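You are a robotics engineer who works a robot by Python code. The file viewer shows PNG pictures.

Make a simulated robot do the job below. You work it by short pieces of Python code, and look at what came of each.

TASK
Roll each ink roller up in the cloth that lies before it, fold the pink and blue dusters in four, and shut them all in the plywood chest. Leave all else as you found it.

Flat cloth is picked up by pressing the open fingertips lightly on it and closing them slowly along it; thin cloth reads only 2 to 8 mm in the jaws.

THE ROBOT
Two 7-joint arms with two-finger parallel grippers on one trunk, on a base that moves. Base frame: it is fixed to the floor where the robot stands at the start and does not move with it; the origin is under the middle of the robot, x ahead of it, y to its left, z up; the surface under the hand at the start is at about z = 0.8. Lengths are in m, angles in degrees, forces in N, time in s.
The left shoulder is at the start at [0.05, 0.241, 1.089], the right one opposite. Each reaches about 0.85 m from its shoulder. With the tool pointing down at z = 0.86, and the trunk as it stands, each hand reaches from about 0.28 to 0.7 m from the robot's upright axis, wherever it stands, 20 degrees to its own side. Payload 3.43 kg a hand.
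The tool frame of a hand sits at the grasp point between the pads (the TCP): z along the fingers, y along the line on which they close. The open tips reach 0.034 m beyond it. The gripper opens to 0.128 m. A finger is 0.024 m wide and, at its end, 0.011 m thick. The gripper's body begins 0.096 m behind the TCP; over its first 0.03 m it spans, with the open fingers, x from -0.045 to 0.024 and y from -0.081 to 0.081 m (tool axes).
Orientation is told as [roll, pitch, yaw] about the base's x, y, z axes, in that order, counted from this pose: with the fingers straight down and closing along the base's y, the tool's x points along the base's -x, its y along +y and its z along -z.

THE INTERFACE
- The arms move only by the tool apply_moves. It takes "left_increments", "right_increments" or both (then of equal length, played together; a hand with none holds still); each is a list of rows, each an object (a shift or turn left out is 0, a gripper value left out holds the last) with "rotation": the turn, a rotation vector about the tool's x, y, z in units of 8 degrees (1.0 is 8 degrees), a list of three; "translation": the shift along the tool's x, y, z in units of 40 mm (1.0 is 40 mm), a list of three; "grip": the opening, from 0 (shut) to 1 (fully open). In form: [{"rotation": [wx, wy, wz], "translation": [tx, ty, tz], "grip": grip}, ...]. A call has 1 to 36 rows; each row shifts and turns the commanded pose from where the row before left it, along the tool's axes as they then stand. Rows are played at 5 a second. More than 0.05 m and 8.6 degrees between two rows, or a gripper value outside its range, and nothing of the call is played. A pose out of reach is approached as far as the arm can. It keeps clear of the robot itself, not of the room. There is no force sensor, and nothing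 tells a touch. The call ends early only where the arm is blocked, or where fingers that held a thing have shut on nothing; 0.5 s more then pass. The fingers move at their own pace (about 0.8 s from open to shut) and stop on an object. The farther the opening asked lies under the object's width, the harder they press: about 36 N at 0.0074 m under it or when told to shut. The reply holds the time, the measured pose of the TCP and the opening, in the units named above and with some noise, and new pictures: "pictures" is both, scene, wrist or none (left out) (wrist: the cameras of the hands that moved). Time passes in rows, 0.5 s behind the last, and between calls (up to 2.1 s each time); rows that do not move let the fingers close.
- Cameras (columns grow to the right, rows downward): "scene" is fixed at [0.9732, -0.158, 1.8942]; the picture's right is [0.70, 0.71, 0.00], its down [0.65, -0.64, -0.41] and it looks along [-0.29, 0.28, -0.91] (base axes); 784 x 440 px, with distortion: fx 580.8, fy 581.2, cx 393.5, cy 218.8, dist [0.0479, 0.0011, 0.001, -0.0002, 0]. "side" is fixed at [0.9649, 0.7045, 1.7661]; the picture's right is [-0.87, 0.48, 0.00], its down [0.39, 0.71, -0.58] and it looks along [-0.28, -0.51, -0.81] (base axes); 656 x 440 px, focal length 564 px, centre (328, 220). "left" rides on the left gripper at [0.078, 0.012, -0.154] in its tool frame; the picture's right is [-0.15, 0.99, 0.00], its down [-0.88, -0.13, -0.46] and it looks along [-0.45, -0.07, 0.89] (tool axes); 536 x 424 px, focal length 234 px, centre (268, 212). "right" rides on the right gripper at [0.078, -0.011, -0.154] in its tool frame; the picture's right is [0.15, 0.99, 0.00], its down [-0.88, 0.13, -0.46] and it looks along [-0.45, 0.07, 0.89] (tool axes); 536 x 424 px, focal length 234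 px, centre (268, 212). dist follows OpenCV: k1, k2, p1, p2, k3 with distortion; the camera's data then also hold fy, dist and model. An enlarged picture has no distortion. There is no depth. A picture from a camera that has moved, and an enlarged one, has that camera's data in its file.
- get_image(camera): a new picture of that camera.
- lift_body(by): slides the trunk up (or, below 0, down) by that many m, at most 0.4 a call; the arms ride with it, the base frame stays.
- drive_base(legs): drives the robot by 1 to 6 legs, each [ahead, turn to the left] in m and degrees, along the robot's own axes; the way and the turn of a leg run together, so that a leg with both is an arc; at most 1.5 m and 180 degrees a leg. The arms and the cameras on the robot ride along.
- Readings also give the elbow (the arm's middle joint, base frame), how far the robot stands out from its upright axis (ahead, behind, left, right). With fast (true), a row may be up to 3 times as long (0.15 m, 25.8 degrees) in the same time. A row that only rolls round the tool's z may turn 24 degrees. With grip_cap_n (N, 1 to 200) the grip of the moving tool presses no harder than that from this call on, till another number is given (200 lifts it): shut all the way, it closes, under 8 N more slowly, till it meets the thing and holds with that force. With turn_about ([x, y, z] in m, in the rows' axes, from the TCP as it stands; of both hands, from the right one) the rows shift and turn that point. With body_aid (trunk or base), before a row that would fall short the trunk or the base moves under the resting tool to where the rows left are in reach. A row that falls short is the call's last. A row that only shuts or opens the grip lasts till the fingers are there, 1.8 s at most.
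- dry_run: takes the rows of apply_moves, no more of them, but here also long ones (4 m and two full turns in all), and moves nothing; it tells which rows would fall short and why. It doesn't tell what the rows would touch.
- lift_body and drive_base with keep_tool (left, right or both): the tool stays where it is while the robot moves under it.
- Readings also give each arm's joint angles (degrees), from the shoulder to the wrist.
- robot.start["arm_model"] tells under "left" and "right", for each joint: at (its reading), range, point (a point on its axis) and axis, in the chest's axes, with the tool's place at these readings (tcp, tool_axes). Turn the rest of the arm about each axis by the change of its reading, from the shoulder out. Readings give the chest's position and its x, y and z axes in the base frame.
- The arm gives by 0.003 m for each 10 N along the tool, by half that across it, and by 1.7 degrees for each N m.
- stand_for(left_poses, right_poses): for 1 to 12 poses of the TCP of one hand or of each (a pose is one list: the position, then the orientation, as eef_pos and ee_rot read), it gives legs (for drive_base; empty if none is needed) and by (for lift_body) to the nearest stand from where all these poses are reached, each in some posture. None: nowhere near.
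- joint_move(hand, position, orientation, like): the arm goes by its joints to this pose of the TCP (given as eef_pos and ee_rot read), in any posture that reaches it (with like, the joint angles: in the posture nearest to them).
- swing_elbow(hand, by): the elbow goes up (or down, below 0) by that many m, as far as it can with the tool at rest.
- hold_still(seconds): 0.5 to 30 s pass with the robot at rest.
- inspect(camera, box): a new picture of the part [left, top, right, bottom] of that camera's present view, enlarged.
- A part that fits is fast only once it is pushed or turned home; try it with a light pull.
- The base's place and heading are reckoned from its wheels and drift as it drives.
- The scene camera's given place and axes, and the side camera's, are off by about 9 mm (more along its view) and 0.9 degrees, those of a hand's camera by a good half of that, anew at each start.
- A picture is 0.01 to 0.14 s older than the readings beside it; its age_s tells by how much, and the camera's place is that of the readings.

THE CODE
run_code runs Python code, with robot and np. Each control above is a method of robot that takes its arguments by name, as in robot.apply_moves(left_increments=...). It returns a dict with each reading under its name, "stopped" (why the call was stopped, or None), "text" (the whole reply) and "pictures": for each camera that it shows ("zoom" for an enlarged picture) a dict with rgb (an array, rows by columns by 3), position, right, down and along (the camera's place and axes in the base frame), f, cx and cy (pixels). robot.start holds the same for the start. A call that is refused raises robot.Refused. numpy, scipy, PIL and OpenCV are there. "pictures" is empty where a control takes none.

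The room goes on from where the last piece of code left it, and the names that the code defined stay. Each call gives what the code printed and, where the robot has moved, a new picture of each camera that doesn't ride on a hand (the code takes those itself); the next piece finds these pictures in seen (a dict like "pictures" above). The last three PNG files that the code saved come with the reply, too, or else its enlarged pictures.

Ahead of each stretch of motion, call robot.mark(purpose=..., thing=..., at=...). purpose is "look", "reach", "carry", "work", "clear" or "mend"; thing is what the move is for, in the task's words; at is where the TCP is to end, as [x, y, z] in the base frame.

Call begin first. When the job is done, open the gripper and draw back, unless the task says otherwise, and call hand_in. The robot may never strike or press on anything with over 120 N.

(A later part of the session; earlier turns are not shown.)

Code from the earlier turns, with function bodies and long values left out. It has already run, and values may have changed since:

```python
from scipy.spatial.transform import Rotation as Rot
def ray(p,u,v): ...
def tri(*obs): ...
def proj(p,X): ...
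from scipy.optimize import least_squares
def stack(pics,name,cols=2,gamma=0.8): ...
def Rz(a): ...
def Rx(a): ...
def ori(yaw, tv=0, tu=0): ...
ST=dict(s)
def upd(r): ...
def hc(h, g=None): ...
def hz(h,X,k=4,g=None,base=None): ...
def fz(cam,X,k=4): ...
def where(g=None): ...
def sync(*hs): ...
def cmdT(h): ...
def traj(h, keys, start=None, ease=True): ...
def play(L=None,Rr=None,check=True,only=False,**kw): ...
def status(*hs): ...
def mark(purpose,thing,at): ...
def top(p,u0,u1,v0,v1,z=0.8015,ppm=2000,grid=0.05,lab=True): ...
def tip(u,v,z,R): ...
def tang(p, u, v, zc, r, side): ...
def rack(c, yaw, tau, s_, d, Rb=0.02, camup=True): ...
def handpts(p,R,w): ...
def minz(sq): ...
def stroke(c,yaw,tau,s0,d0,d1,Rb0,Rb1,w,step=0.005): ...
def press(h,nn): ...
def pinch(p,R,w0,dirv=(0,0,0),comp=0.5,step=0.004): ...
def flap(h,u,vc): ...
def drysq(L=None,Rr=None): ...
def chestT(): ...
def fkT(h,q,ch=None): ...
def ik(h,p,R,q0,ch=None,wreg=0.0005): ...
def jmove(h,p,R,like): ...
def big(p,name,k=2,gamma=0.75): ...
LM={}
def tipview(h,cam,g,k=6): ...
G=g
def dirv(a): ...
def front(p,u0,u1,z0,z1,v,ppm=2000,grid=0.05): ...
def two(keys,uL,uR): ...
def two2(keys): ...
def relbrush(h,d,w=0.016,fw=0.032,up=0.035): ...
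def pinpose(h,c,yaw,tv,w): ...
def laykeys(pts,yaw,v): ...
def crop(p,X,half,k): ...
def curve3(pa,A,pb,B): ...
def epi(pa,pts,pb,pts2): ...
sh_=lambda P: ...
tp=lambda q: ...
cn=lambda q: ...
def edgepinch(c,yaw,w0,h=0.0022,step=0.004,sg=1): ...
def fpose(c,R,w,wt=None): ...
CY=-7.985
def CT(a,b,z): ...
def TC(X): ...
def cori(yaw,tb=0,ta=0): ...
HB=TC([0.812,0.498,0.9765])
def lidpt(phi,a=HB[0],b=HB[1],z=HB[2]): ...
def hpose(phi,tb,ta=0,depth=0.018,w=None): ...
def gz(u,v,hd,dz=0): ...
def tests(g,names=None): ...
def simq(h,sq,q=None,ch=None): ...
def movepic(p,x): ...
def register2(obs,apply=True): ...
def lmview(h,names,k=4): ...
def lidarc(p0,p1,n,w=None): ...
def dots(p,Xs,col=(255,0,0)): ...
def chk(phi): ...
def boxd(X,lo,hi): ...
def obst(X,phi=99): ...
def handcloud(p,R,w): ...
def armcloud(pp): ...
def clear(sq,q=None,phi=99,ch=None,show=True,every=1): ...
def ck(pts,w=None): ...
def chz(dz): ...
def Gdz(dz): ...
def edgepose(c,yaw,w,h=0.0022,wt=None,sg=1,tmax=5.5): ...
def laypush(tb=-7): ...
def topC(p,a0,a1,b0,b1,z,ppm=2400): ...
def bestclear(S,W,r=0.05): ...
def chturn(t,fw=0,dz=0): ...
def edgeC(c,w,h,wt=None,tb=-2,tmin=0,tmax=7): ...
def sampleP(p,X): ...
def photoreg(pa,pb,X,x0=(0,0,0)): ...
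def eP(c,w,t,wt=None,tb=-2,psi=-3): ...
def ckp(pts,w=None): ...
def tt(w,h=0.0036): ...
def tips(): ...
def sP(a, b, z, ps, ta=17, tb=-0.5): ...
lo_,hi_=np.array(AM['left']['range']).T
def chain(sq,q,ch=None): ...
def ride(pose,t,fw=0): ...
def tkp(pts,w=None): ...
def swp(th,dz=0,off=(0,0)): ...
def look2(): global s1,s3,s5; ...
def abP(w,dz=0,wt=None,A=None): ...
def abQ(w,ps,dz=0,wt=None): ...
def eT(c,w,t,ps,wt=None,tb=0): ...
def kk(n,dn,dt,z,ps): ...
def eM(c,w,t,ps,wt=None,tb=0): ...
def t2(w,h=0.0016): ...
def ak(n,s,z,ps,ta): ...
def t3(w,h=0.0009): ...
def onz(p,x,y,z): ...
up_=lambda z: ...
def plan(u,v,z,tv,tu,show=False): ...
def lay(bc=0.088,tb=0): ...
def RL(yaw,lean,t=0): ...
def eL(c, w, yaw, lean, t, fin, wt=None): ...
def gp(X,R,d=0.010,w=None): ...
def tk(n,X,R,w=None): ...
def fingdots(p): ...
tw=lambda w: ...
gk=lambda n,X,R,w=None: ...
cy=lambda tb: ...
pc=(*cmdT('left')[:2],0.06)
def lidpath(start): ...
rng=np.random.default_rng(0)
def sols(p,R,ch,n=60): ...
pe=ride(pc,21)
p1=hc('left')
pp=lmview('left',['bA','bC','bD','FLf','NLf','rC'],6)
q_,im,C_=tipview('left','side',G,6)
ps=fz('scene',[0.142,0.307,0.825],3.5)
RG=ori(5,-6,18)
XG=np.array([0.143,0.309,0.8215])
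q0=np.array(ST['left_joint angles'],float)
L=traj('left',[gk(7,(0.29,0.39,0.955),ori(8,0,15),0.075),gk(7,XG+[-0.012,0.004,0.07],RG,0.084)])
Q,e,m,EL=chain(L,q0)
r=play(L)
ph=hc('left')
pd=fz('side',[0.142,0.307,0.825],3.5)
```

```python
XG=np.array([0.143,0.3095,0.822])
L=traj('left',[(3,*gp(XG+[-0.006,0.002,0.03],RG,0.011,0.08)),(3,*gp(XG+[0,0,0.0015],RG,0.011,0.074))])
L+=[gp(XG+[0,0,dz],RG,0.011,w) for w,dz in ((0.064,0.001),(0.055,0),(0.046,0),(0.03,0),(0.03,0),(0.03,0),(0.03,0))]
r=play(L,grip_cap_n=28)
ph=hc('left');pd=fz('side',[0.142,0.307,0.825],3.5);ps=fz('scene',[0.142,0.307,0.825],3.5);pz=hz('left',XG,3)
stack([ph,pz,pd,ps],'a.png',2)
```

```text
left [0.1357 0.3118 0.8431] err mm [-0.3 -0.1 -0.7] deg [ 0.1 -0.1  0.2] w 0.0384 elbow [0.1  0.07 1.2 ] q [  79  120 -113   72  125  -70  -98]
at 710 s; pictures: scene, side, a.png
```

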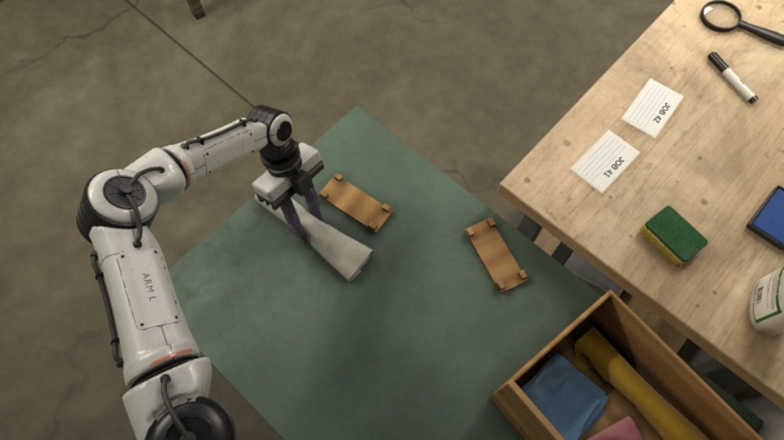

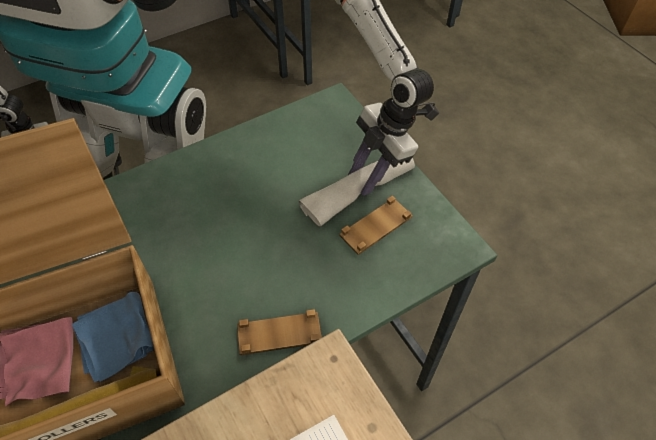

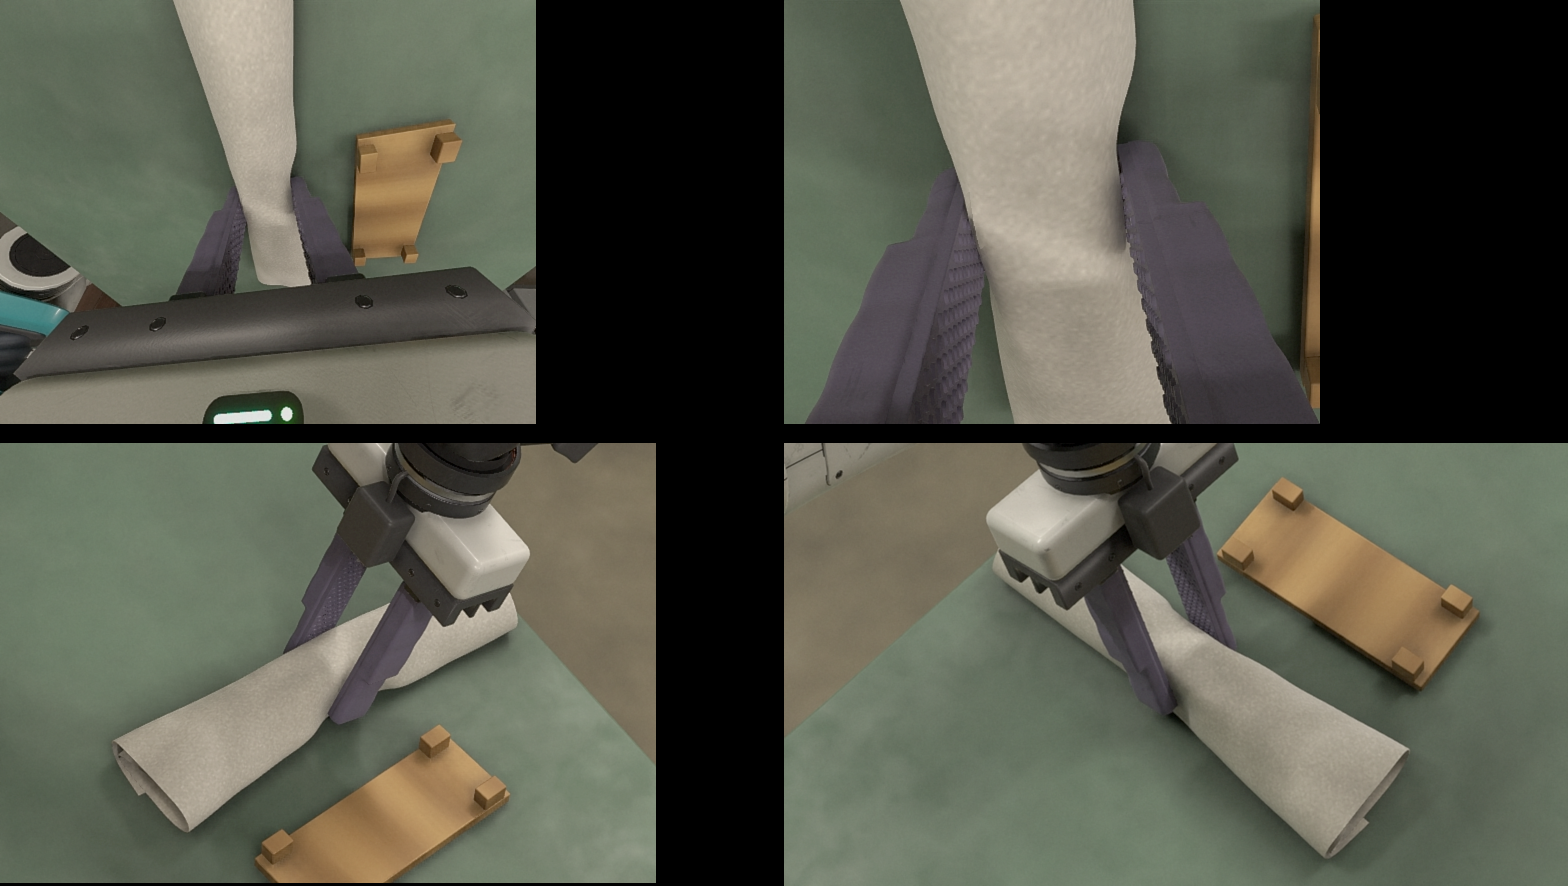

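```python
q0=np.array(ST['left_joint angles'],float)
L=traj('left',[gk(4,(0.152,0.312,0.885),ori(5,-5,18)),gk(5,(0.27,0.35,0.985),ori(2,-1,18)),gk(6,(0.45,0.41,1.03),ori(-3,3,18))]);Q,e,m,EL=chain(L,q0);print(e,m.round(),'step %.3f'%max(np.linalg.norm(a[0]-b[0]) for a,b in zip(L,L[1:])))
mark('carry','ink roller in the grey cloth',gp(CT(0.165,0.143,0.835),cori(0,7,18),0.011)[0])
r=play(L)
Xb=np.array([0.45,0.41,1.02])
ph=hc('left');pd=fz('side',Xb,2.3);ps=fz('scene',Xb,2.3);pz=fz('scene',Xb+[0.13,-0.01,-0.02],6)
stack([ph,pz,pd,ps],'a.png',2)
```

```text
1.4375976166435103e-05 [92. 21. 37. 49. 39. 27. 75.] step 0.040
left [0.4426 0.4088 1.0515] err mm [-0.3  0.  -0.3] deg [-0.1 -0.1 -0.1] w 0.0382 elbow [0.17 0.18 1.21] q [ 61  97 -48  92 104 -88 -46]
at 714 s; pictures: scene, side, a.png
```

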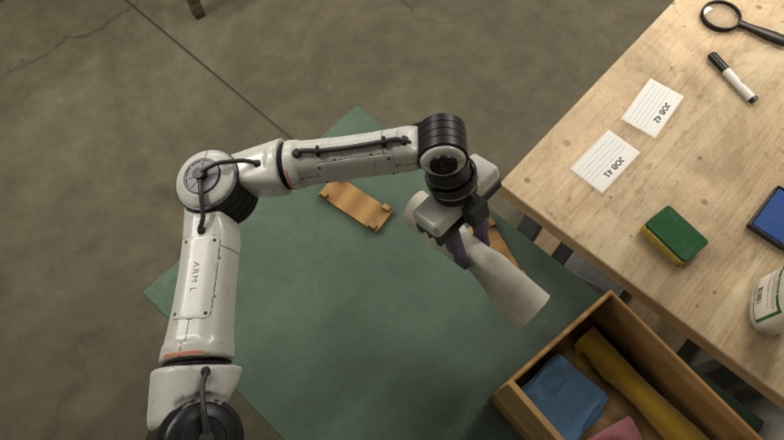

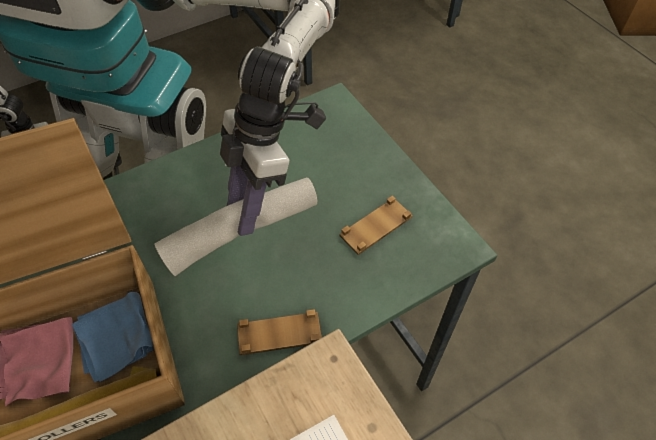

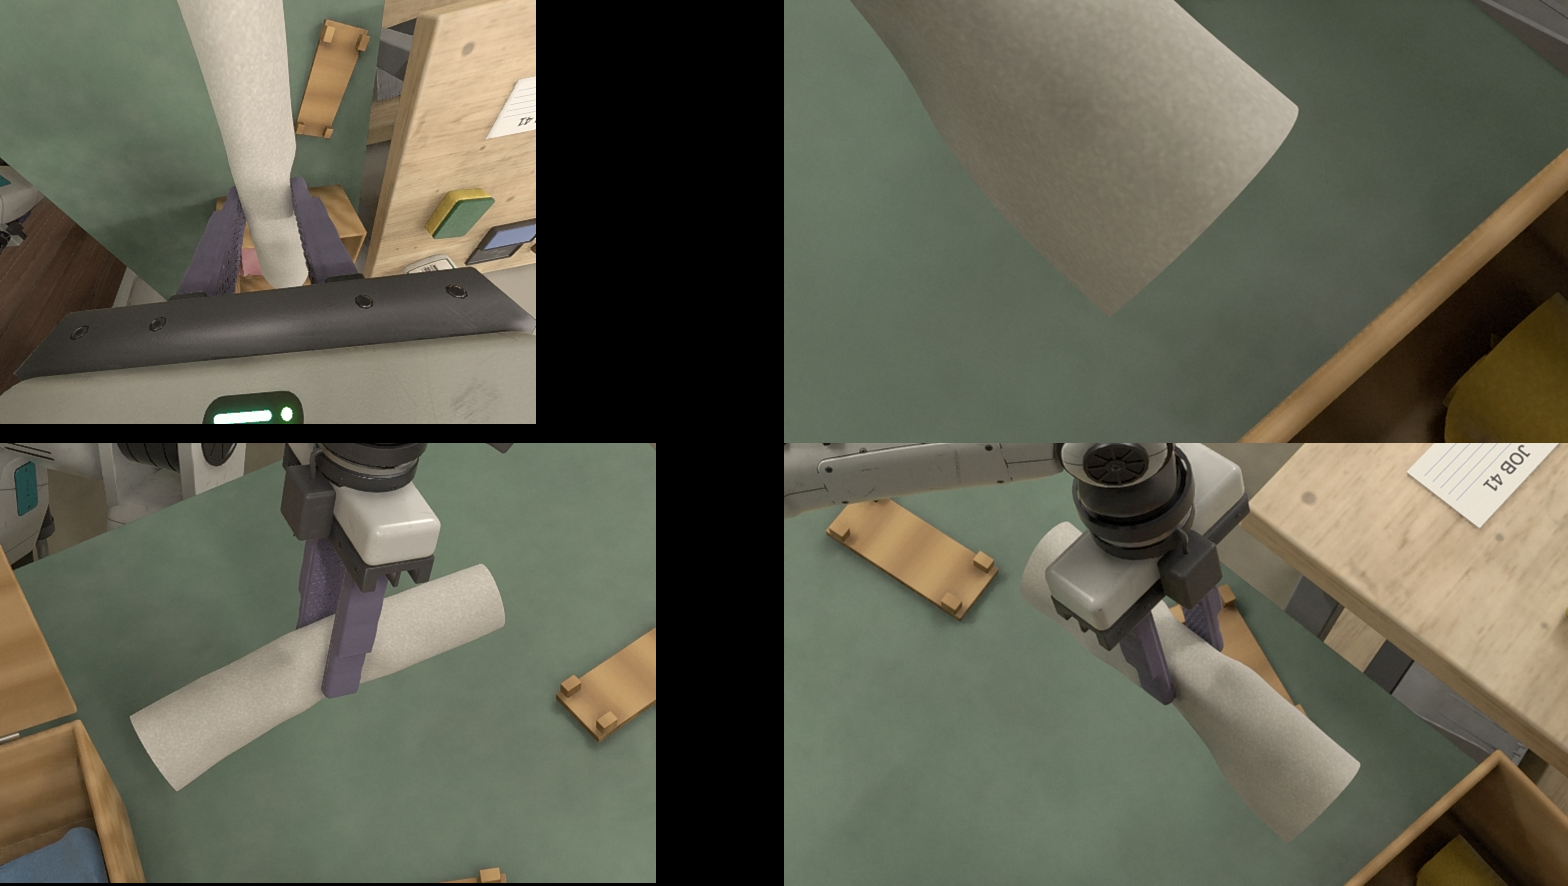

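```python
for v in (0.365,0.375,0.385,0.395):
    o_,d_=ray(pz,1111-784,316);X=o_+d_*(v-o_[1])/d_[1];o2_,d2_=ray(ps,1021-784,577-443);X2=o2_+d2_*(v-o2_[1])/d2_[1]
    print(v,X.round(3),X2.round(3),'side px',proj(pd,X)[0].round(),proj(pd,X2)[0].round())
for nm,a_,b_ in [('right end far',(pd,177,790-443),(ps,1360-784,767-443)),('left end far',(pd,504,624-443),(ps,1068-784,522-443))]:
    X_,e_=tri(a_,b_);print(nm,X_.round(3),np.round(e_,4))
print('right near',onz(pd,131,718-443,1.02).round(3),'left near',onz(pd,484,565-443,1.02).round(3))
q0=np.array(ST['left_joint angles'],float)
for a_,tb in ((0.163,7),(0.163,10)):
    cg=lambda tb:cori(0,tb,18)
    Lb=traj('left',[gk(9,CT(a_-0.012,0.16,1.035),cg(tb)),gk(4,CT(a_,0.165,0.97),cg(tb)),gk(4,CT(a_,0.176,0.89),cg(tb)),gk(4,CT(a_,0.152,0.852),cg(tb)),gk(3,CT(a_,0.14,0.835),cg(tb))])
    o=clear([(p,R,0.039) for p,R,w in Lb],phi=99.8,every=4)
```

```text
0.365 [0.582 0.365 1.012] [0.34  0.365 1.078] side px [129. 260.] [430.  63.]
0.375 [0.582 0.375 0.982] [0.332 0.375 1.05 ] side px [145. 294.] [449.  93.]
0.385 [0.582 0.385 0.952] [0.324 0.385 1.022] side px [160. 325.] [467. 122.]
0.395 [0.583 0.395 0.922] [0.316 0.395 0.995] side px [174. 356.] [484. 150.]
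right end far [0.583 0.443 1.007] [0.0031 0.0031]
left end far [0.322 0.442 1.018] [0.0037 0.0037]
right near [0.586 0.383 1.02 ] left near [0.312 0.39  1.02 ]
3 arm 0.142 hand-lid 0.074 hand-wall 0.090 ik 0.0 [ 72.  68. -48.  84.  86. -96. -33.] [0.3  0.25 1.16]
7 arm 0.052 hand-lid 0.097 hand-wall 0.110 ik 0.0 [ 85.  38. -56.  55.  73. -94. -36.] [0.46 0.26 1.17]
11 arm 0.033 hand-lid 0.097 hand-wall 0.071 ik 0.0 [ 82.  34. -57.  49.  71. -88. -38.] [0.48 0.25 1.16]
15 arm 0.024 hand-lid 0.093 hand-wall 0.040 ik 0.0 [ 75.  32. -58.  44.  71. -79. -42.] [0.49 0.24 1.12]
19 arm 0.018 hand-lid 0.069 hand-wall 0.043 ik 0.0 [ 69.  34. -58.  50.  70. -75. -39.] [0.47 0.24 1.1 ]
23 arm 0.011 hand-lid 0.048 hand-wall 0.020 ik 0.0 [ 65.  36. -59.  56.  69. -72. -35.] [0.46 0.24 1.08]
MIN arm 0.011 hand-lid 0.048 hand-wall 0.020
3 arm 0.139 hand-lid 0.071 hand-wall 0.090 ik 0.0 [ 71.  69. -48.  86.  85. -95. -32.] [0.29 0.25 1.16]
7 arm 0.050 hand-lid 0.090 hand-wall 0.111 ik 0.0 [ 83.  40. -56.  60.  71. -93. -33.] [0.45 0.26 1.17]
11 arm 0.033 hand-lid 0.090 hand-wall 0.072 ik 0.0 [ 80.  36. -57.  55.  69. -87. -34.] [0.47 0.25 1.15]
15 arm 0.025 hand-lid 0.086 hand-wall 0.042 ik 0.0 [ 73.  34. -58.  51.  68. -77. -38.] [0.47 0.25 1.12]
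19 arm 0.016 hand-lid 0.062 hand-wall 0.041 ik 0.0 [ 67.  36. -59.  55.  67. -73. -35.] [0.46 0.24 1.09]
23 arm 0.008 hand-lid 0.040 hand-wall 0.019 ik 0.0 [ 64.  37. -59.  60.  66. -71. -31.] [0.45 0.24 1.08]
MIN arm 0.008 hand-lid 0.040 hand-wall 0.019
at 714 s; pictures: none, as the robot has not moved
```

```python
cg=lambda tb:cori(-0.5,tb,18)
Lb=traj('left',[gk(10,CT(0.155,0.165,1.037),cg(7)),gk(4,CT(0.167,0.175,0.975),cg(8)),gk(4,CT(0.164,0.188,0.892),cg(9))])
o=clear([(p,R,0.039) for p,R,w in Lb],phi=99.8,every=6);print('step %.3f'%max(np.linalg.norm(a[0]-b[0]) for a,b in zip(Lb,Lb[1:])))
print([TC(p+R[:,2]*0.023).round(3).tolist() for p,R,w in Lb[8:13]])
r=play(Lb)
ph=hc('left');s1=fz('scene',CT(0.15,0.17,0.86),3);s2=fz('side',CT(0.03,0.17,0.86),6);pa=fz('side',[0.58,0.28,1.1],2.5)
stack([ph,pa,s1,s2],'a.png',2,gamma=0.7)
```

```text
5 arm 0.105 hand-lid 0.079 hand-wall 0.089 ik 0.0 [ 77.  55. -51.  75.  79. -97. -32.] [0.37 0.26 1.16]
11 arm 0.031 hand-lid 0.106 hand-wall 0.086 ik 0.0 [ 85.  32. -57.  45.  71. -90. -40.] [0.49 0.25 1.17]
17 arm 0.020 hand-lid 0.100 hand-wall 0.028 ik 0.0 [ 74.  31. -58.  41.  69. -75. -44.] [0.49 0.24 1.12]
MIN arm 0.020 hand-lid 0.073 hand-wall 0.028
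step 0.047
[[0.143, 0.161, 1.037], [0.155, 0.165, 1.037], [0.16, 0.168, 1.031], [0.164, 0.17, 1.015], [0.166, 0.173, 0.995]]
left [0.8    0.4607 0.9126] err mm [ 0.5  0.  -1. ] deg [-0.2 -0.1 -0.2] w 0.0382 elbow [0.5  0.24 1.12] q [ 73  30 -54  40  66 -77 -45]
at 719 s; pictures: scene, side, a.png
```

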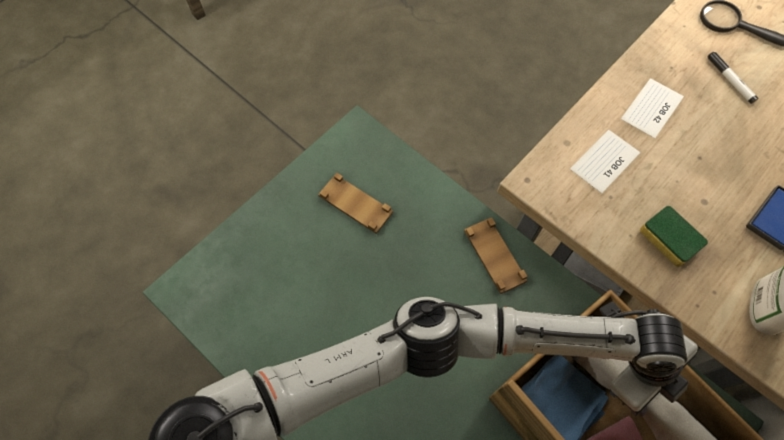

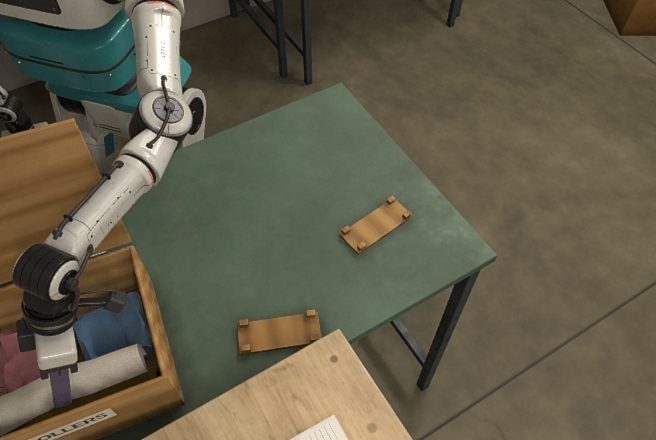

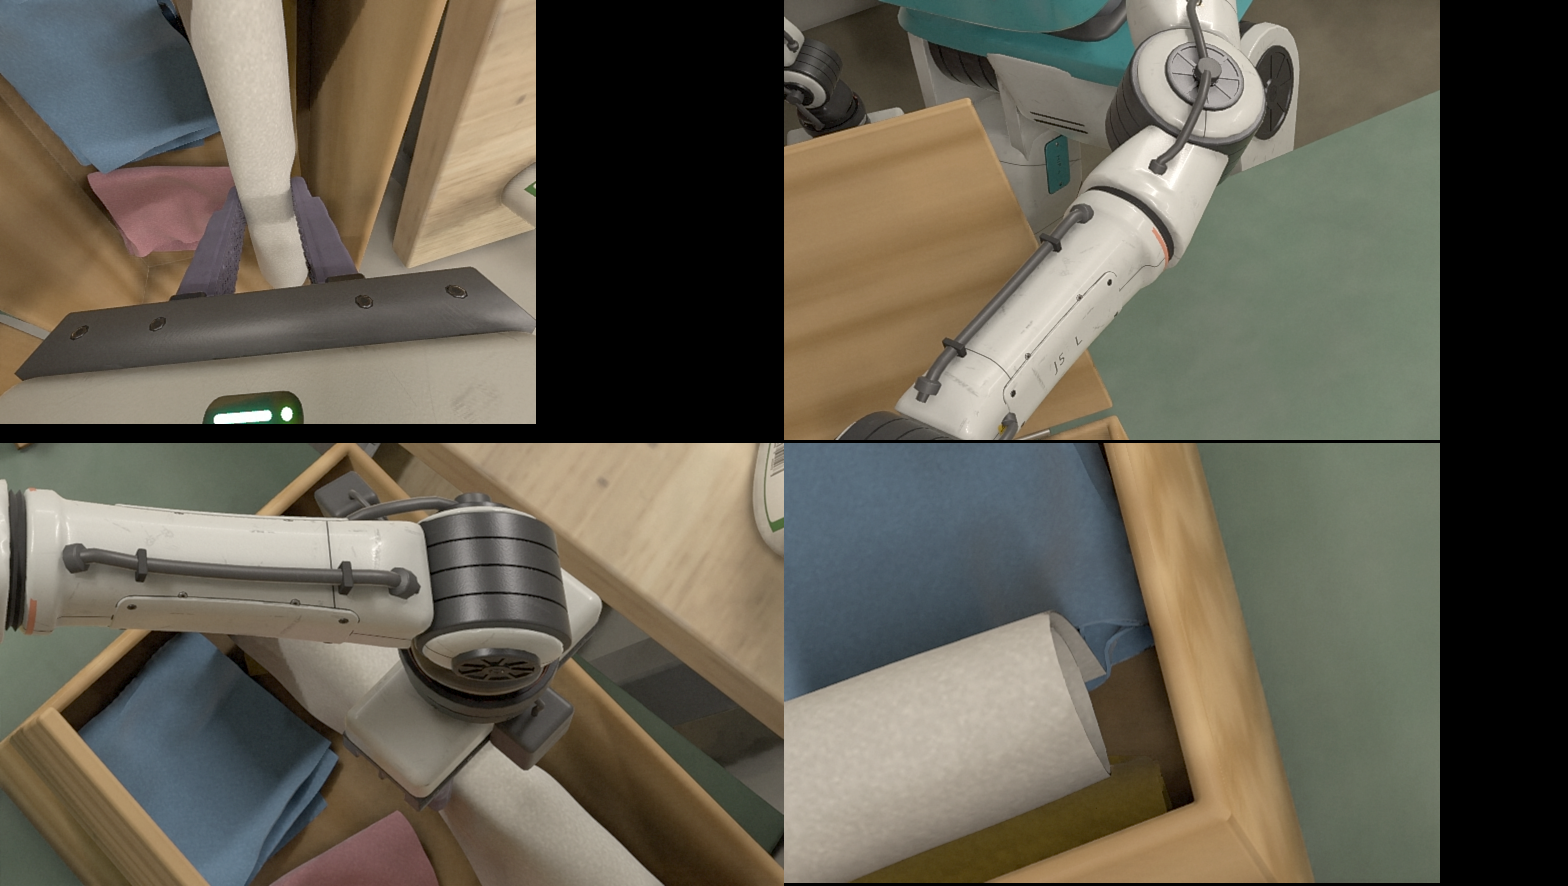

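```python
def setdown(bf,tb0,tb1,a1=0.159):
    return traj('left',[gk(2,CT(0.163,0.181,0.873),cg(tb0)),gk(2,CT(0.162,0.160,0.861),cg((tb0+tb1)/2)),gk(2,CT(0.161,0.148,0.847),cg(tb1)),gk(3,CT(a1,bf,0.835),cg(tb1))])
for tb0,tb1 in ((9,9),(8,5),(7,2)):
    Lb=setdown(0.137,tb0,tb1);print(tb0,tb1);o=clear([(p,R,0.039) for p,R,w in Lb],phi=99.8,every=3)
q0=np.array(ST['left_joint angles'],float);pp_=fkT('left',q0)[2];print(np.round(pp_,3))
```

```text
9 9
2 arm 0.017 hand-lid 0.079 hand-wall 0.045 ik 0.0 [ 68.  33. -54.  49.  65. -75. -41.] [0.48 0.24 1.1 ]
5 arm 0.012 hand-lid 0.053 hand-wall 0.029 ik 0.0 [ 64.  36. -54.  57.  65. -74. -35.] [0.46 0.24 1.08]
8 arm 0.008 hand-lid 0.040 hand-wall 0.017 ik 0.0 [ 61.  37. -54.  61.  64. -73. -33.] [0.45 0.24 1.07]
MIN arm 0.008 hand-lid 0.040 hand-wall 0.017
8 5
2 arm 0.017 hand-lid 0.082 hand-wall 0.044 ik 0.0 [ 69.  31. -53.  45.  67. -76. -43.] [0.48 0.24 1.1 ]
5 arm 0.015 hand-lid 0.061 hand-wall 0.032 ik 0.0 [ 66.  33. -53.  50.  68. -76. -41.] [0.47 0.24 1.08]
8 arm 0.012 hand-lid 0.050 hand-wall 0.020 ik 0.0 [ 63.  35. -53.  54.  67. -75. -38.] [0.46 0.24 1.08]
MIN arm 0.012 hand-lid 0.050 hand-wall 0.020
7 2
2 arm 0.015 hand-lid 0.086 hand-wall 0.043 ik 0.0 [ 70.  30. -53.  41.  68. -77. -46.] [0.49 0.24 1.1 ]
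5 arm 0.014 hand-lid 0.068 hand-wall 0.033 ik 0.0 [ 67.  31. -52.  44.  70. -78. -45.] [0.49 0.24 1.09]
8 arm 0.014 hand-lid 0.056 hand-wall 0.021 ik 0.0 [ 65.  33. -52.  48.  70. -77. -43.] [0.47 0.24 1.08]
MIN arm 0.014 hand-lid 0.056 hand-wall 0.021
[[ 0.433 -0.093  1.185]
 [ 0.39  -0.045  1.185]
 [ 0.417  0.041  1.162]
 [ 0.497  0.238  1.116]
 [ 0.563  0.311  1.115]
 [ 0.724  0.435  1.135]
 [ 0.742  0.441  1.083]]
at 719 s; pictures: none, as the robot has not moved
```

```python
Lb=setdown(0.138,8,5,0.16)
r=play(Lb)
ph=hc('left');s1=fz('scene',CT(0.15,0.14,0.84),3);s2=fz('side',CT(0.1,0.15,0.84),3.5);h1=hz('left',CT(0.14,0.13,0.83),1.6)
stack([ph,h1,s1,s2],'a.png',2,gamma=0.7)
```

```text
left [0.7895 0.4143 0.8569] err mm [0.6 1.  0.1] deg [ 0.1 -0.1  0.1] w 0.0382 elbow [0.46 0.24 1.08] q [ 64  35 -55  53  69 -74 -38]
at 721 s; pictures: scene, side, a.png
```

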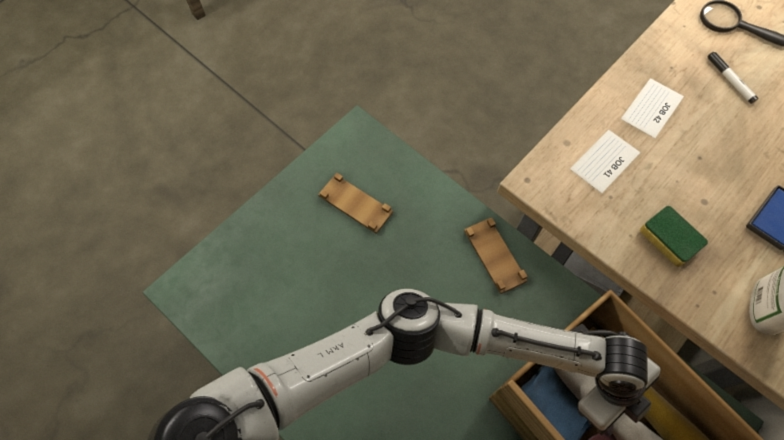

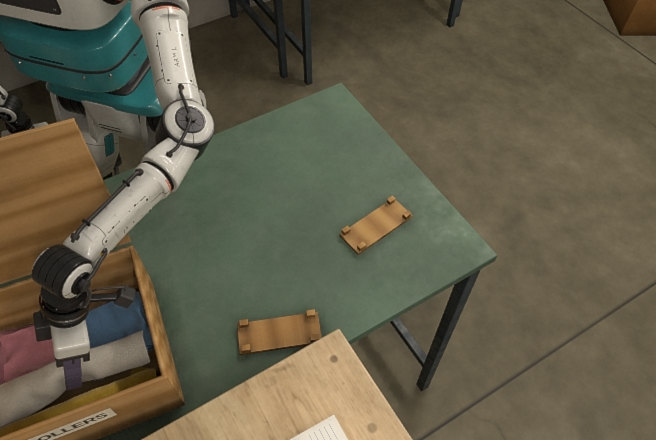

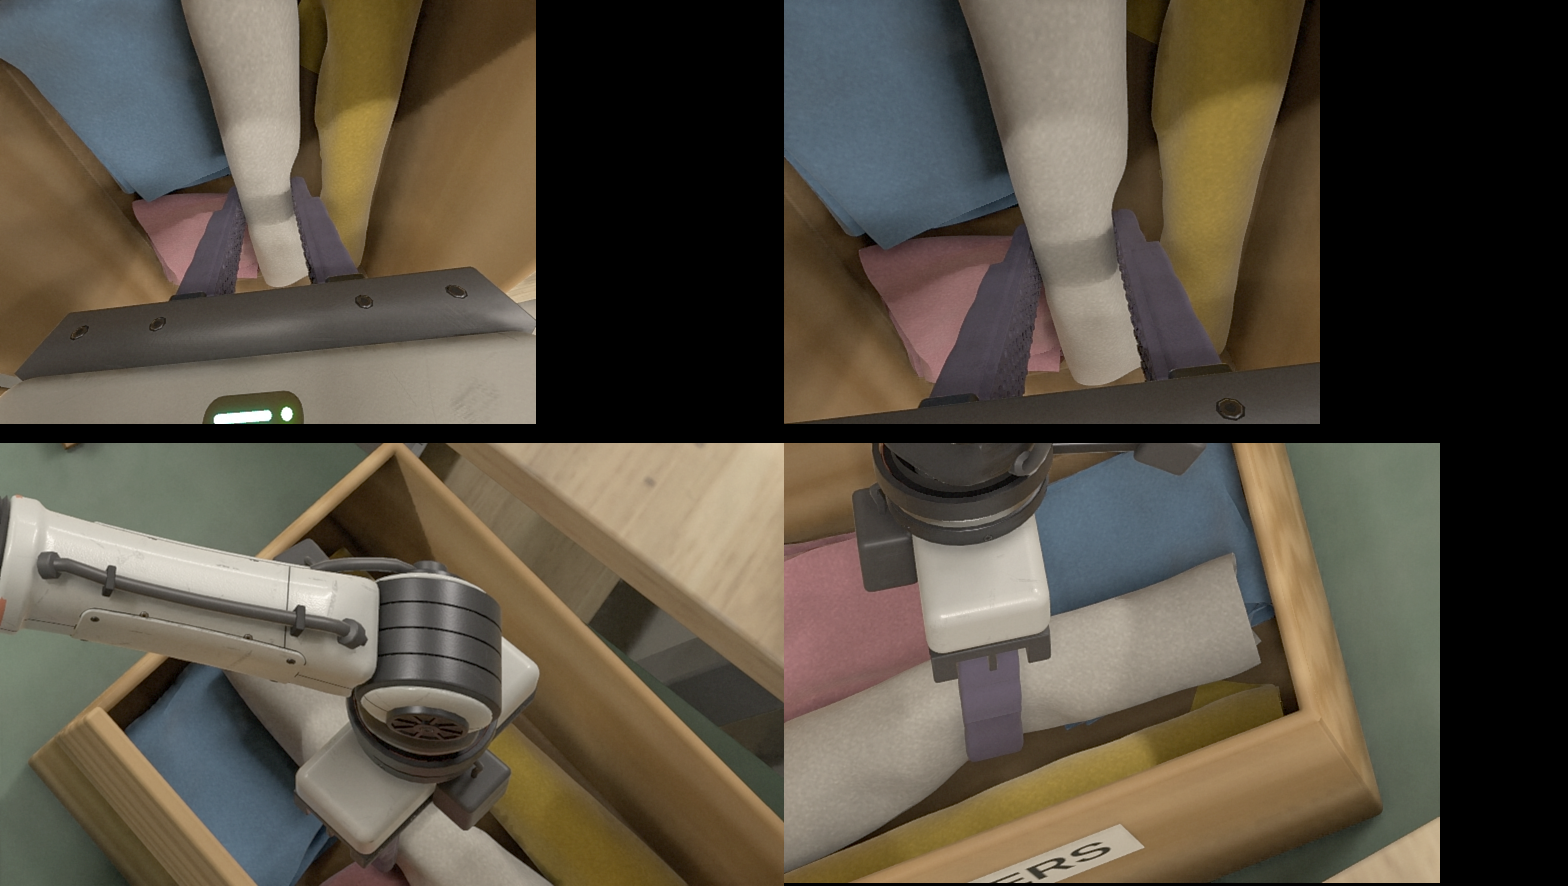

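```python
R5=cg(5)
L=[gp(CT(0.16,0.1382,0.8352),R5,0.011,0.042),gp(CT(0.16,0.139,0.8358),R5,0.011,0.047),gp(CT(0.16,0.140,0.8368),R5,0.011,0.053),gp(CT(0.16,0.1405,0.838),R5,0.011,0.059),gp(CT(0.16,0.141,0.841),R5,0.011,0.061)]
L+=traj('left',[gk(4,CT(0.158,0.142,0.895),R5,0.062),gk(5,CT(0.135,0.14,0.985),cori(-3,4,12),0.062)],start=L[-1])
o2=clear(L,phi=99.8,every=5)
mark('clear','ink roller in the grey cloth',L[-1][0])
r=play(L)
ph=hc('left');s1=fz('scene',CT(0.15,0.14,0.83),2.8);s2=fz('side',CT(0.12,0.14,0.84),3);h1=hz('left',CT(0.26,0.12,0.82),4)
stack([ph,topC(ph,0,0.33,0,0.26,0.82,2000),s1,s2,h1],'a.png',2,gamma=0.7)
```

```text
4 arm 0.015 hand-lid 0.054 hand-wall 0.026 ik 0.0 [ 65.  35. -55.  53.  69. -75. -39.] [0.46 0.24 1.08]
9 arm 0.028 hand-lid 0.067 hand-wall 0.061 ik 0.0 [ 71.  36. -54.  56.  70. -84. -37.] [0.46 0.25 1.11]
13 arm 0.034 hand-lid 0.080 hand-wall 0.078 ik 0.0 [ 81.  35. -56.  54.  70. -96. -39.] [0.47 0.25 1.15]
MIN arm 0.013 hand-lid 0.051 hand-wall 0.020
left [0.767  0.4189 1.0071] err mm [ 0.3  0.1 -0.3] deg [ 0.  -0.1  0.1] w 0.0622 elbow [0.48 0.25 1.15] q [ 80  35 -54  54  69 -96 -39]
at 725 s; pictures: scene, side, a.png
```

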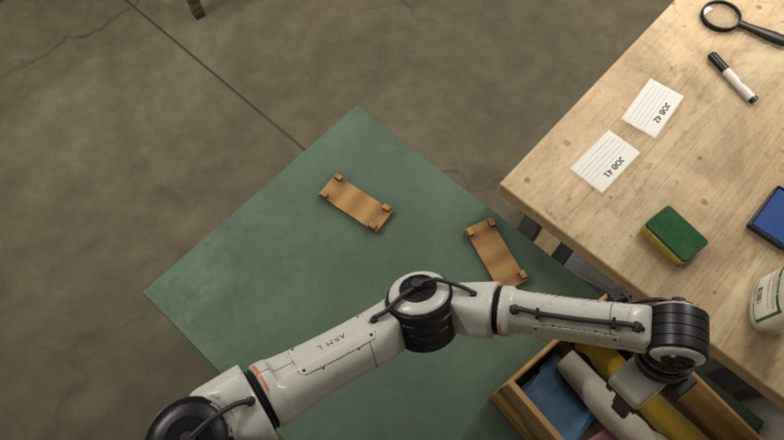

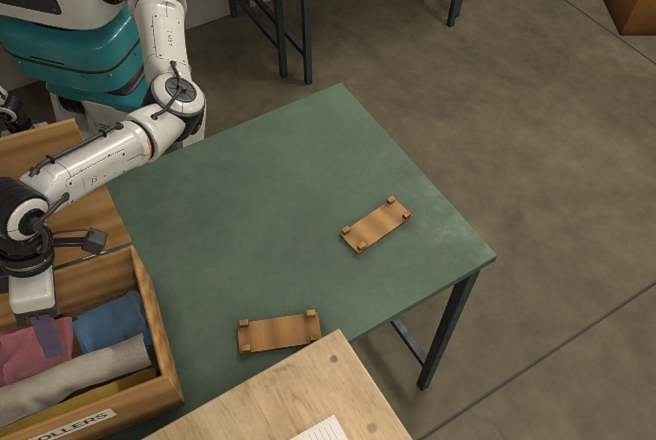

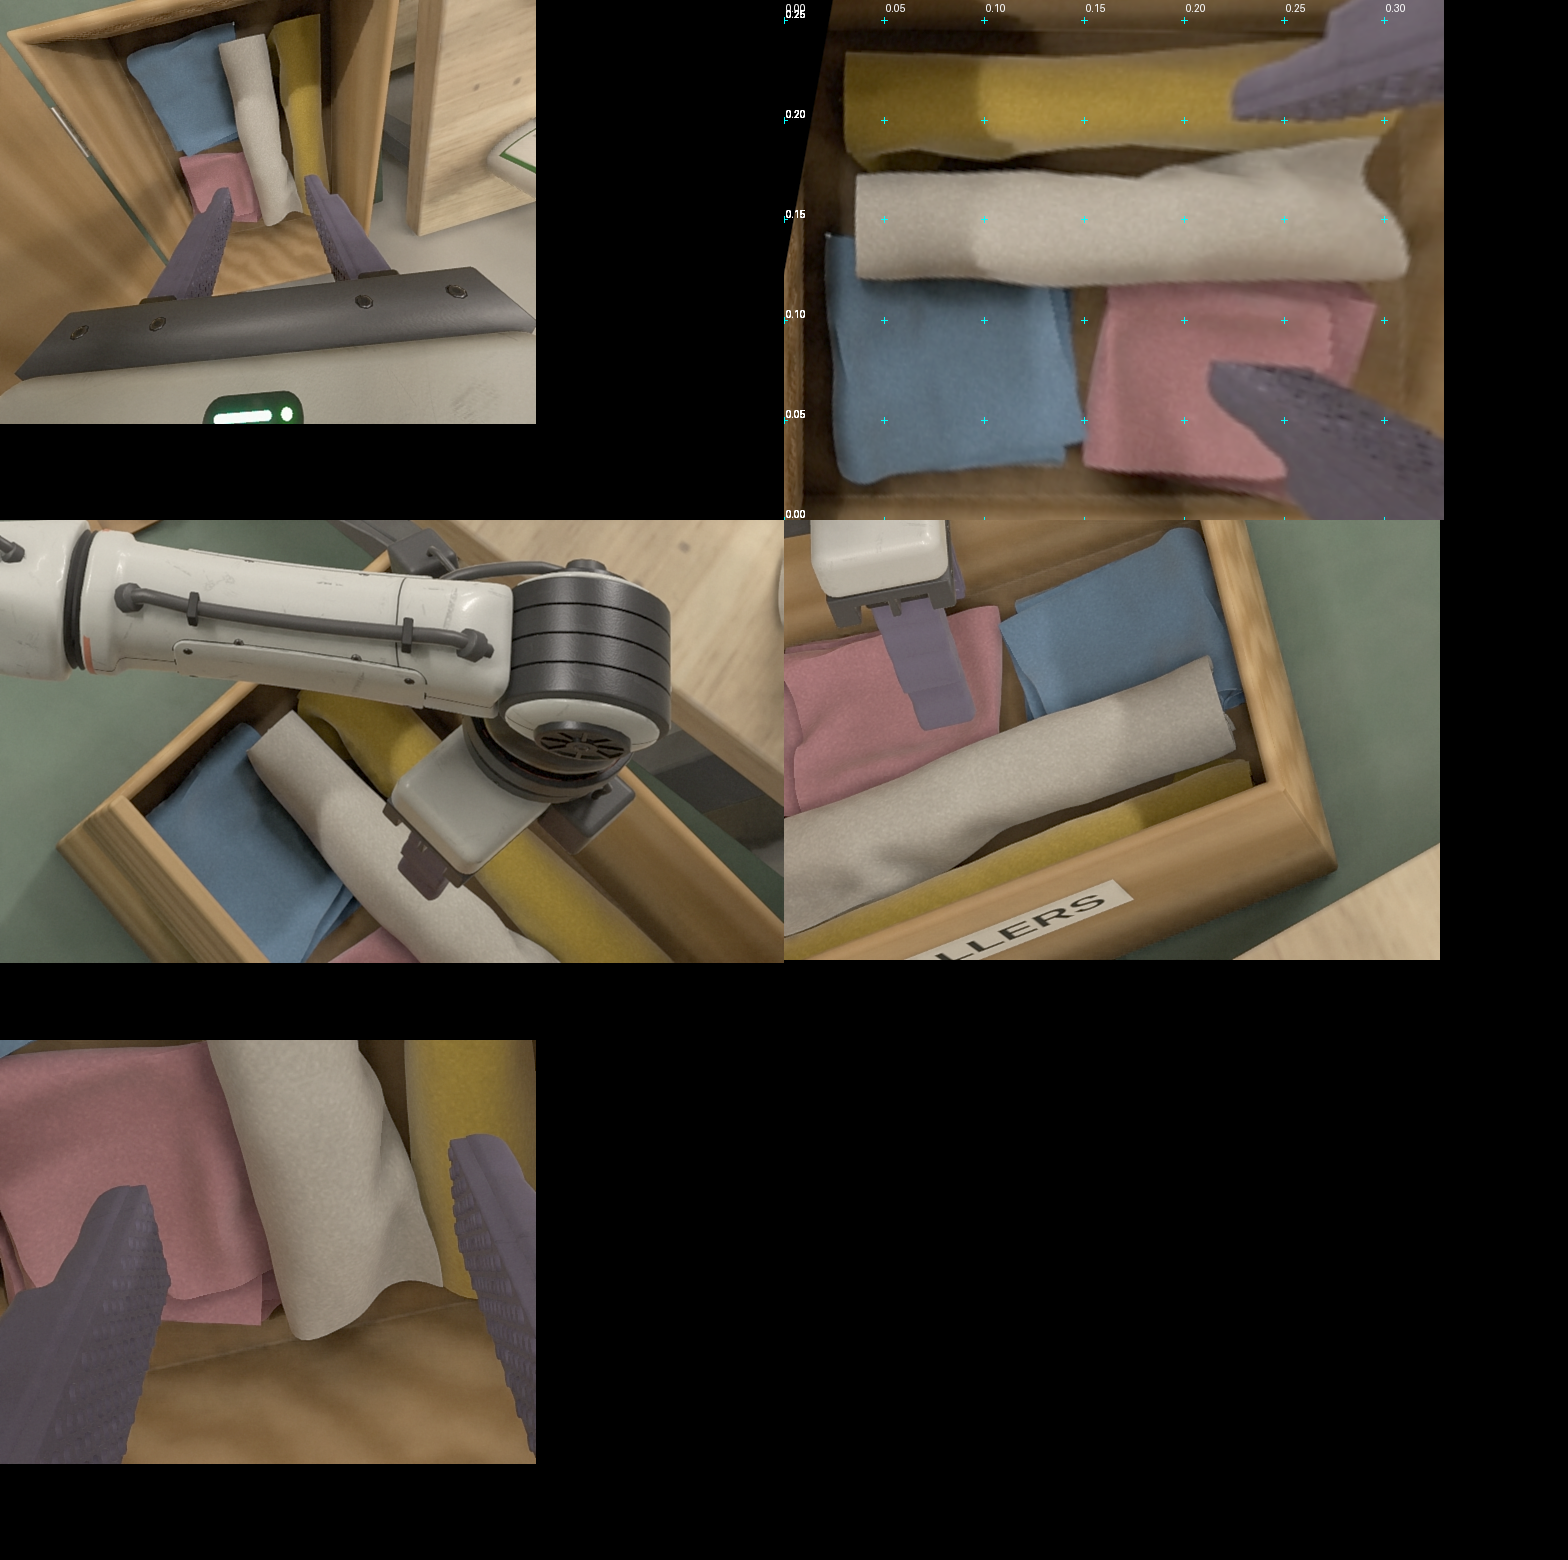

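```python
q0=np.array(ST['left_joint angles'],float)
def arc(p0,p1,n,tbo,tao,w=None,tbs=42,tas=8):
    s=np.linspace(0,1,n+1)[1:];s=0.6*(3*s**2-2*s**3)+0.4*s;ph=p0+(p1-p0)*s
    return [hpose(p,tbs+(tbo-tbs)*p/99.6,tas+(tao-tas)*p/99.6,w=w) for p in ph],ph
def evalp(dz,tbo,tao,k1,k2,k3,show=False):
    ch=chturn(0,0,dz);ph_,Rh,_=hpose(99.6,tbo,tao)
    st=cmdT('left');qs=ik('left',st[0],st[1],q0,ch)[0]
    ks=[tk(7,*k1,0.04),tk(7,*k2,0.03),tk(7,*k3,0.026),(6,ph_-Rh[:,2]*0.045,Rh,0.026),(3,ph_,Rh,0.026)]
    Lc=traj('left',ks);Q3,e3,m3,EL3=chain(Lc,qs,ch);o=clear(Lc,qs,99.8,ch,show=show,every=3)
    Ld,phs=arc(99.6,0,12,tbo,tao,0.01);Q4,e4,m4,EL4=chain(Ld,Q3[-1],ch)
    print(dz,tbo,tao,'ik %.1f %.1f'%(e3,e4),Q3[-1].round(),'m',m3.min().round(),m3.argmin(),m4.min().round(),m4.argmin(),'arm %.3f lid %.3f end %.3f'%(min(x[0] for x in o),min(x[1] for x in o[:-4]),o[-1][1]),'dq',np.abs(np.diff(Q3,axis=0)).max().round(),'rot %.1f'%(max(Rot.from_matrix(a[1].T@b[1]).magnitude() for a,b in zip(Lc,Lc[1:]))*57.3))
    return Lc,Q3
for dz in (0,-0.1):
    for tbo,tao in ((75,8),(62,8),(62,18)):
        evalp(dz,tbo,tao,((0.55,0.37,1.02),ori(-8,8,8)),((0.53,0.21,1.05),ori(-10,24,8)),((0.65,0.13,1.12),cori(-4,48,10)))
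```

```text
0 75 8 ik 2.7 0.0 [ 157.   -9. -139.  126.   80.  -76.   59.] m 0.0 3 0.0 2 arm 0.044 lid 0.025 end -0.002 dq 83.0 rot 6.0
0 62 8 ik 2.9 0.0 [ 157.    3. -135.  123.   86.  -72.   46.] m 0.0 3 0.0 2 arm 0.044 lid 0.024 end -0.005 dq 83.0 rot 3.7
0 62 18 ik 2.8 0.0 [ 159.   11. -136.  132.   73.  -68.   50.] m 0.0 3 0.0 2 arm 0.044 lid 0.022 end -0.004 dq 83.0 rot 4.1
-0.1 75 8 ik 0.0 0.0 [ 142.   18. -111.  120.   69. -107.   32.] m 0.0 5 10.0 5 arm 0.032 lid 0.025 end -0.002 dq 9.0 rot 6.0
-0.1 62 8 ik 0.0 0.0 [ 140.   23. -104.  114.   77. -105.   24.] m 0.0 5 12.0 5 arm 0.032 lid 0.024 end -0.005 dq 9.0 rot 3.7
-0.1 62 18 ik 0.0 0.0 [ 138.   31. -101.  122.   72.  -99.   22.] m 0.0 5 17.0 5 arm 0.032 lid 0.022 end -0.004 dq 9.0 rot 4.1
at 725 s; pictures: none, as the robot has not moved
```

```python
def evalq(dz,tbo,tao,ks0,show=False,tbs=42,tas=8):
    ch=chturn(0,0,dz);ph_,Rh,_=hpose(99.6,tbo,tao)
    st=cmdT('left');qs=ik('left',st[0],st[1],q0,ch)[0]
    ks=[tk(n,CT(a,b,z),Rz(CY)@Rx(tb)@ori(0,0,ta),0.026) for n,a,b,z,tb,ta in ks0]+[(5,ph_-Rh[:,2]*0.04,Rh,0.026),(3,ph_,Rh,0.026)]
    Lc=traj('left',ks);Q3,e3,m3,EL3=chain(Lc,qs,ch);o=clear(Lc,qs,99.8,ch,show=show,every=2)
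    Ld,phs=arc(99.6,0,12,tbo,tao,0.01,tbs,tas);Q4,e4,m4,EL4=chain(Ld,Q3[-1],ch)
    print(dz,tbo,tao,'ik %.1f %.1f'%(e3,e4),Q3[-1].round(),'m',m3.min().round(),m3.argmin(),m4.min().round(),m4.argmin(),'arm %.3f lid %.3f end %.3f'%(min(x[0] for x in o),min(x[1] for x in o[:-3]),o[-1][1]),'dq',np.abs(np.diff(Q3,axis=0)).max().round(),'rot %.1f'%(max(Rot.from_matrix(a[1].T@b[1]).magnitude() for a,b in zip(Lc,Lc[1:]))*57.3))
    return Lc,Q3
for dz in (0,-0.1):
    for tbo,tao in ((75,8),(66,8),(66,18)):
        evalq(dz,tbo,tao,[(7,0.12,0.17,1.12,30,16),(6,0.13,0.08,1.235,55,16),(7,0.15,-0.10,1.23,tbo-4,tao)])
print([np.round(TC(lidpt(99.8,*x)),3) for x in ((0.164,0.2585,0.9325),(0.164,0.2585,0.9405),HB)])
```

```text
0 75 8 ik 0.0 0.0 [ 130.   13. -118.  126.   62. -110.   47.] m 0.0 5 8.0 5 arm 0.035 lid 0.015 end -0.002 dq 13.0 rot 4.5
0 66 8 ik 0.0 0.0 [ 126.   20. -109.  124.   64. -110.   40.] m 0.0 5 8.0 5 arm 0.035 lid 0.016 end -0.006 dq 11.0 rot 4.8
0 66 18 ik 0.0 0.0 [ 119.   29. -103.  133.   52. -109.   34.] m 0.0 5 9.0 5 arm 0.035 lid 0.013 end -0.006 dq 10.0 rot 5.0
-0.1 75 8 ik 0.0 0.0 [ 138.   19. -108.  120.   67. -110.   30.] m 0.0 5 7.0 5 arm 0.020 lid 0.015 end -0.002 dq 10.0 rot 4.5
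-0.1 66 8 ik 0.0 0.0 [ 136.   22. -101.  116.   71. -110.   25.] m 0.0 5 7.0 5 arm 0.020 lid 0.016 end -0.006 dq 10.0 rot 4.8
-0.1 66 18 ik 0.0 0.0 [ 127.   31.  -91.  125.   62. -110.   20.] m 0.0 5 8.0 5 arm 0.020 lid 0.013 end -0.006 dq 8.0 rot 5.0
[array([ 0.164, -0.048,  1.192]), array([ 0.164, -0.056,  1.191]), array([ 0.164, -0.085,  1.15 ])]
at 725 s; pictures: none, as the robot has not moved
```

```python
import time
Jc={}
def fastchain(sq,q,ch=None):
    ch=ch or chestT();Q=[];E=[];q=q.copy()
    for p,R,w in sq:
        for it in range(4):
            T,A,pp=fkT('left',q,ch);e=np.r_[p-T,Rot.from_matrix(R@A.T).as_rotvec()*0.2]
            if np.linalg.norm(e)<2e-4: break
            J=np.zeros((6,7))
            for j in range(7):
                dq=q.copy();dq[j]+=0.5;T2,A2,_=fkT('left',dq,ch);J[:,j]=np.r_[T2-T,Rot.from_matrix(A2@A.T).as_rotvec()*0.2]/0.5
            q=q+J.T@np.linalg.solve(J@J.T+1e-9*np.eye(6),e)
        Q.append(q.copy());E.append(np.linalg.norm(e))
    return np.array(Q),max(E)
def mk(x):
    tbo,tao=x[0],x[1];ph_,Rh,_=hpose(99.6,tbo,tao)
    ks=[tk(n,CT(*x[i:i+3]),Rz(CY+x[i+5])@Rx(x[i+3])@ori(0,0,x[i+4]),0.026) for n,i in ((6,2),(6,8),(6,14))]+[(4,ph_-Rh[:,2]*0.04,Rh,0.026),(2,ph_,Rh,0.026)]
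    return traj('left',ks)
def cost(x,pr=False):
    Lc=mk(x);Q,e=fastchain(Lc,q0);Ld,phs=arc(99.6,0,8,x[0],x[1],0.01);Q4,e4=fastchain(Ld,Q[-1]);QQ=np.r_[Q,Q4]
    mg=np.minimum(QQ-lo_,hi_-QQ);m=mg.min()
    arm=min(min(v.min() for v in obst(armcloud(fkT('left',q)[2]),99.8)) for q in Q[::2])-0.05
    hl=min(min(v.min() for v in obst(handcloud(*s),99.8)) for s in Lc[:-5])
    dq=np.abs(np.diff(np.r_[[q0],Q],axis=0)).max();ln=np.linalg.norm(np.diff([s[0] for s in Lc],axis=0),axis=1).sum()
    c=-min(m,14)+800*max(0,0.033-arm)+800*max(0,0.03-hl)+max(0,dq-11)+8*ln+2000*max(e,e4)*(max(e,e4)>2e-3)+0.3*max(0,70-x[0])+0.3*max(0,abs(x[1]-8)-6)
    if pr: print('c %.1f m %.1f j%d row %d arm %.3f hand %.3f dq %.0f len %.2f'%(c,m,mg.min(0).argmin(),mg.min(1).argmin(),arm,hl,dq,ln),Q[-1].round())
    return c
x=np.array([73,8, 0.13,0.16,1.11,38,20,0, 0.14,0.07,1.245,64,18,0, 0.15,-0.11,1.24,75,10,0.])
sg=np.array([2,3]+[0.02,0.02,0.015,6,6,6]*3)
t0=time.time();cb=cost(x,True);print(time.time()-t0)
while time.time()-t0<40:
    y=x+sg*rng.normal(size=20)*(rng.uniform(size=20)<0.3);c=cost(y)
    if c<cb: x,cb=y,c
cost(x,True);print(x.round(3).tolist());xb=x
```

```text
c 59.8 m -32.1 j5 row 18 arm 0.005 hand 0.029 dq 9 len 0.59 [  90.   21.  -82.  126.   22. -137.   11.]
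0.10602545738220215
c 12.5 m 1.9 j5 row 21 arm 0.035 hand 0.036 dq 11 len 0.52 [  87.   44.  -64.  138.   44. -106.   10.]
[54.025, 31.916, 0.148, 0.078, 1.131, 19.856, 21.532, -18.767, 0.149, 0.001, 1.244, 61.416, 17.001, -51.623, 0.17, -0.087, 1.254, 32.318, 34.567, -12.683]
at 725 s; pictures: none, as the robot has not moved
```

```python
def swing(q,by):
    T0,A0,pp0=fkT('left',q);z0_=pp0[3][2];q=q.copy()
    for s in np.linspace(0,1,8)[1:]:
        def f(qq):
            T,A,pp=fkT('left',qq);return np.r_[(T-T0)*100,Rot.from_matrix(A@A0.T).as_rotvec()*20,(pp[3][2]-z0_-by*s)*100]
        q=least_squares(f,q).x
    return q
qorig=np.array(ST['left_joint angles'],float)
x0=np.array([75,8, 0.13,0.16,1.11,34,14,0, 0.14,0.07,1.245,58,12,0, 0.15,-0.11,1.24,70,8,0.])
for by in (0.06,0.09,0.12,0.15):
    q0=swing(qorig,by);pp_=fkT('left',q0)[2];print(by,q0.round(),pp_[3].round(2),'arm now %.3f'%(min(v.min() for v in obst(armcloud(pp_),99.8))-0.05));cost(x0,True)
q0=qorig
```

```text
0.06 [ 96.  39. -91.  54.  96. -83. -37.] [0.46 0.26 1.21] arm now 0.048
c 15.4 m -10.6 j5 row 20 arm 0.051 hand 0.031 dq 7 len 0.60 [ 120.   17. -109.  126.   53. -120.   41.]
0.09 [ 104.   38. -109.   54.  109.  -76.  -39.] [0.46 0.25 1.24] arm now 0.053
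c -1.3 m 6.1 j5 row 21 arm 0.057 hand 0.031 dq 7 len 0.60 [ 135.   10. -122.  126.   65. -105.   50.]
0.12 [ 112.   35. -127.   54.  123.  -70.  -42.] [0.47 0.24 1.27] arm now 0.058
c 11.2 m -6.4 j2 row 28 arm 0.063 hand 0.031 dq 7 len 0.60 [ 154.   -5. -136.  126.   77.  -82.   58.]
0.15 [ 118.   29. -147.   54.  142.  -64.  -48.] [0.48 0.23 1.3 ] arm now 0.061
c 44.3 m -39.5 j2 row 27 arm 0.068 hand 0.031 dq 8 len 0.60 [ 186.  -46. -150.  126.  104.  -30.   57.]
at 725 s; pictures: none, as the robot has not moved
```

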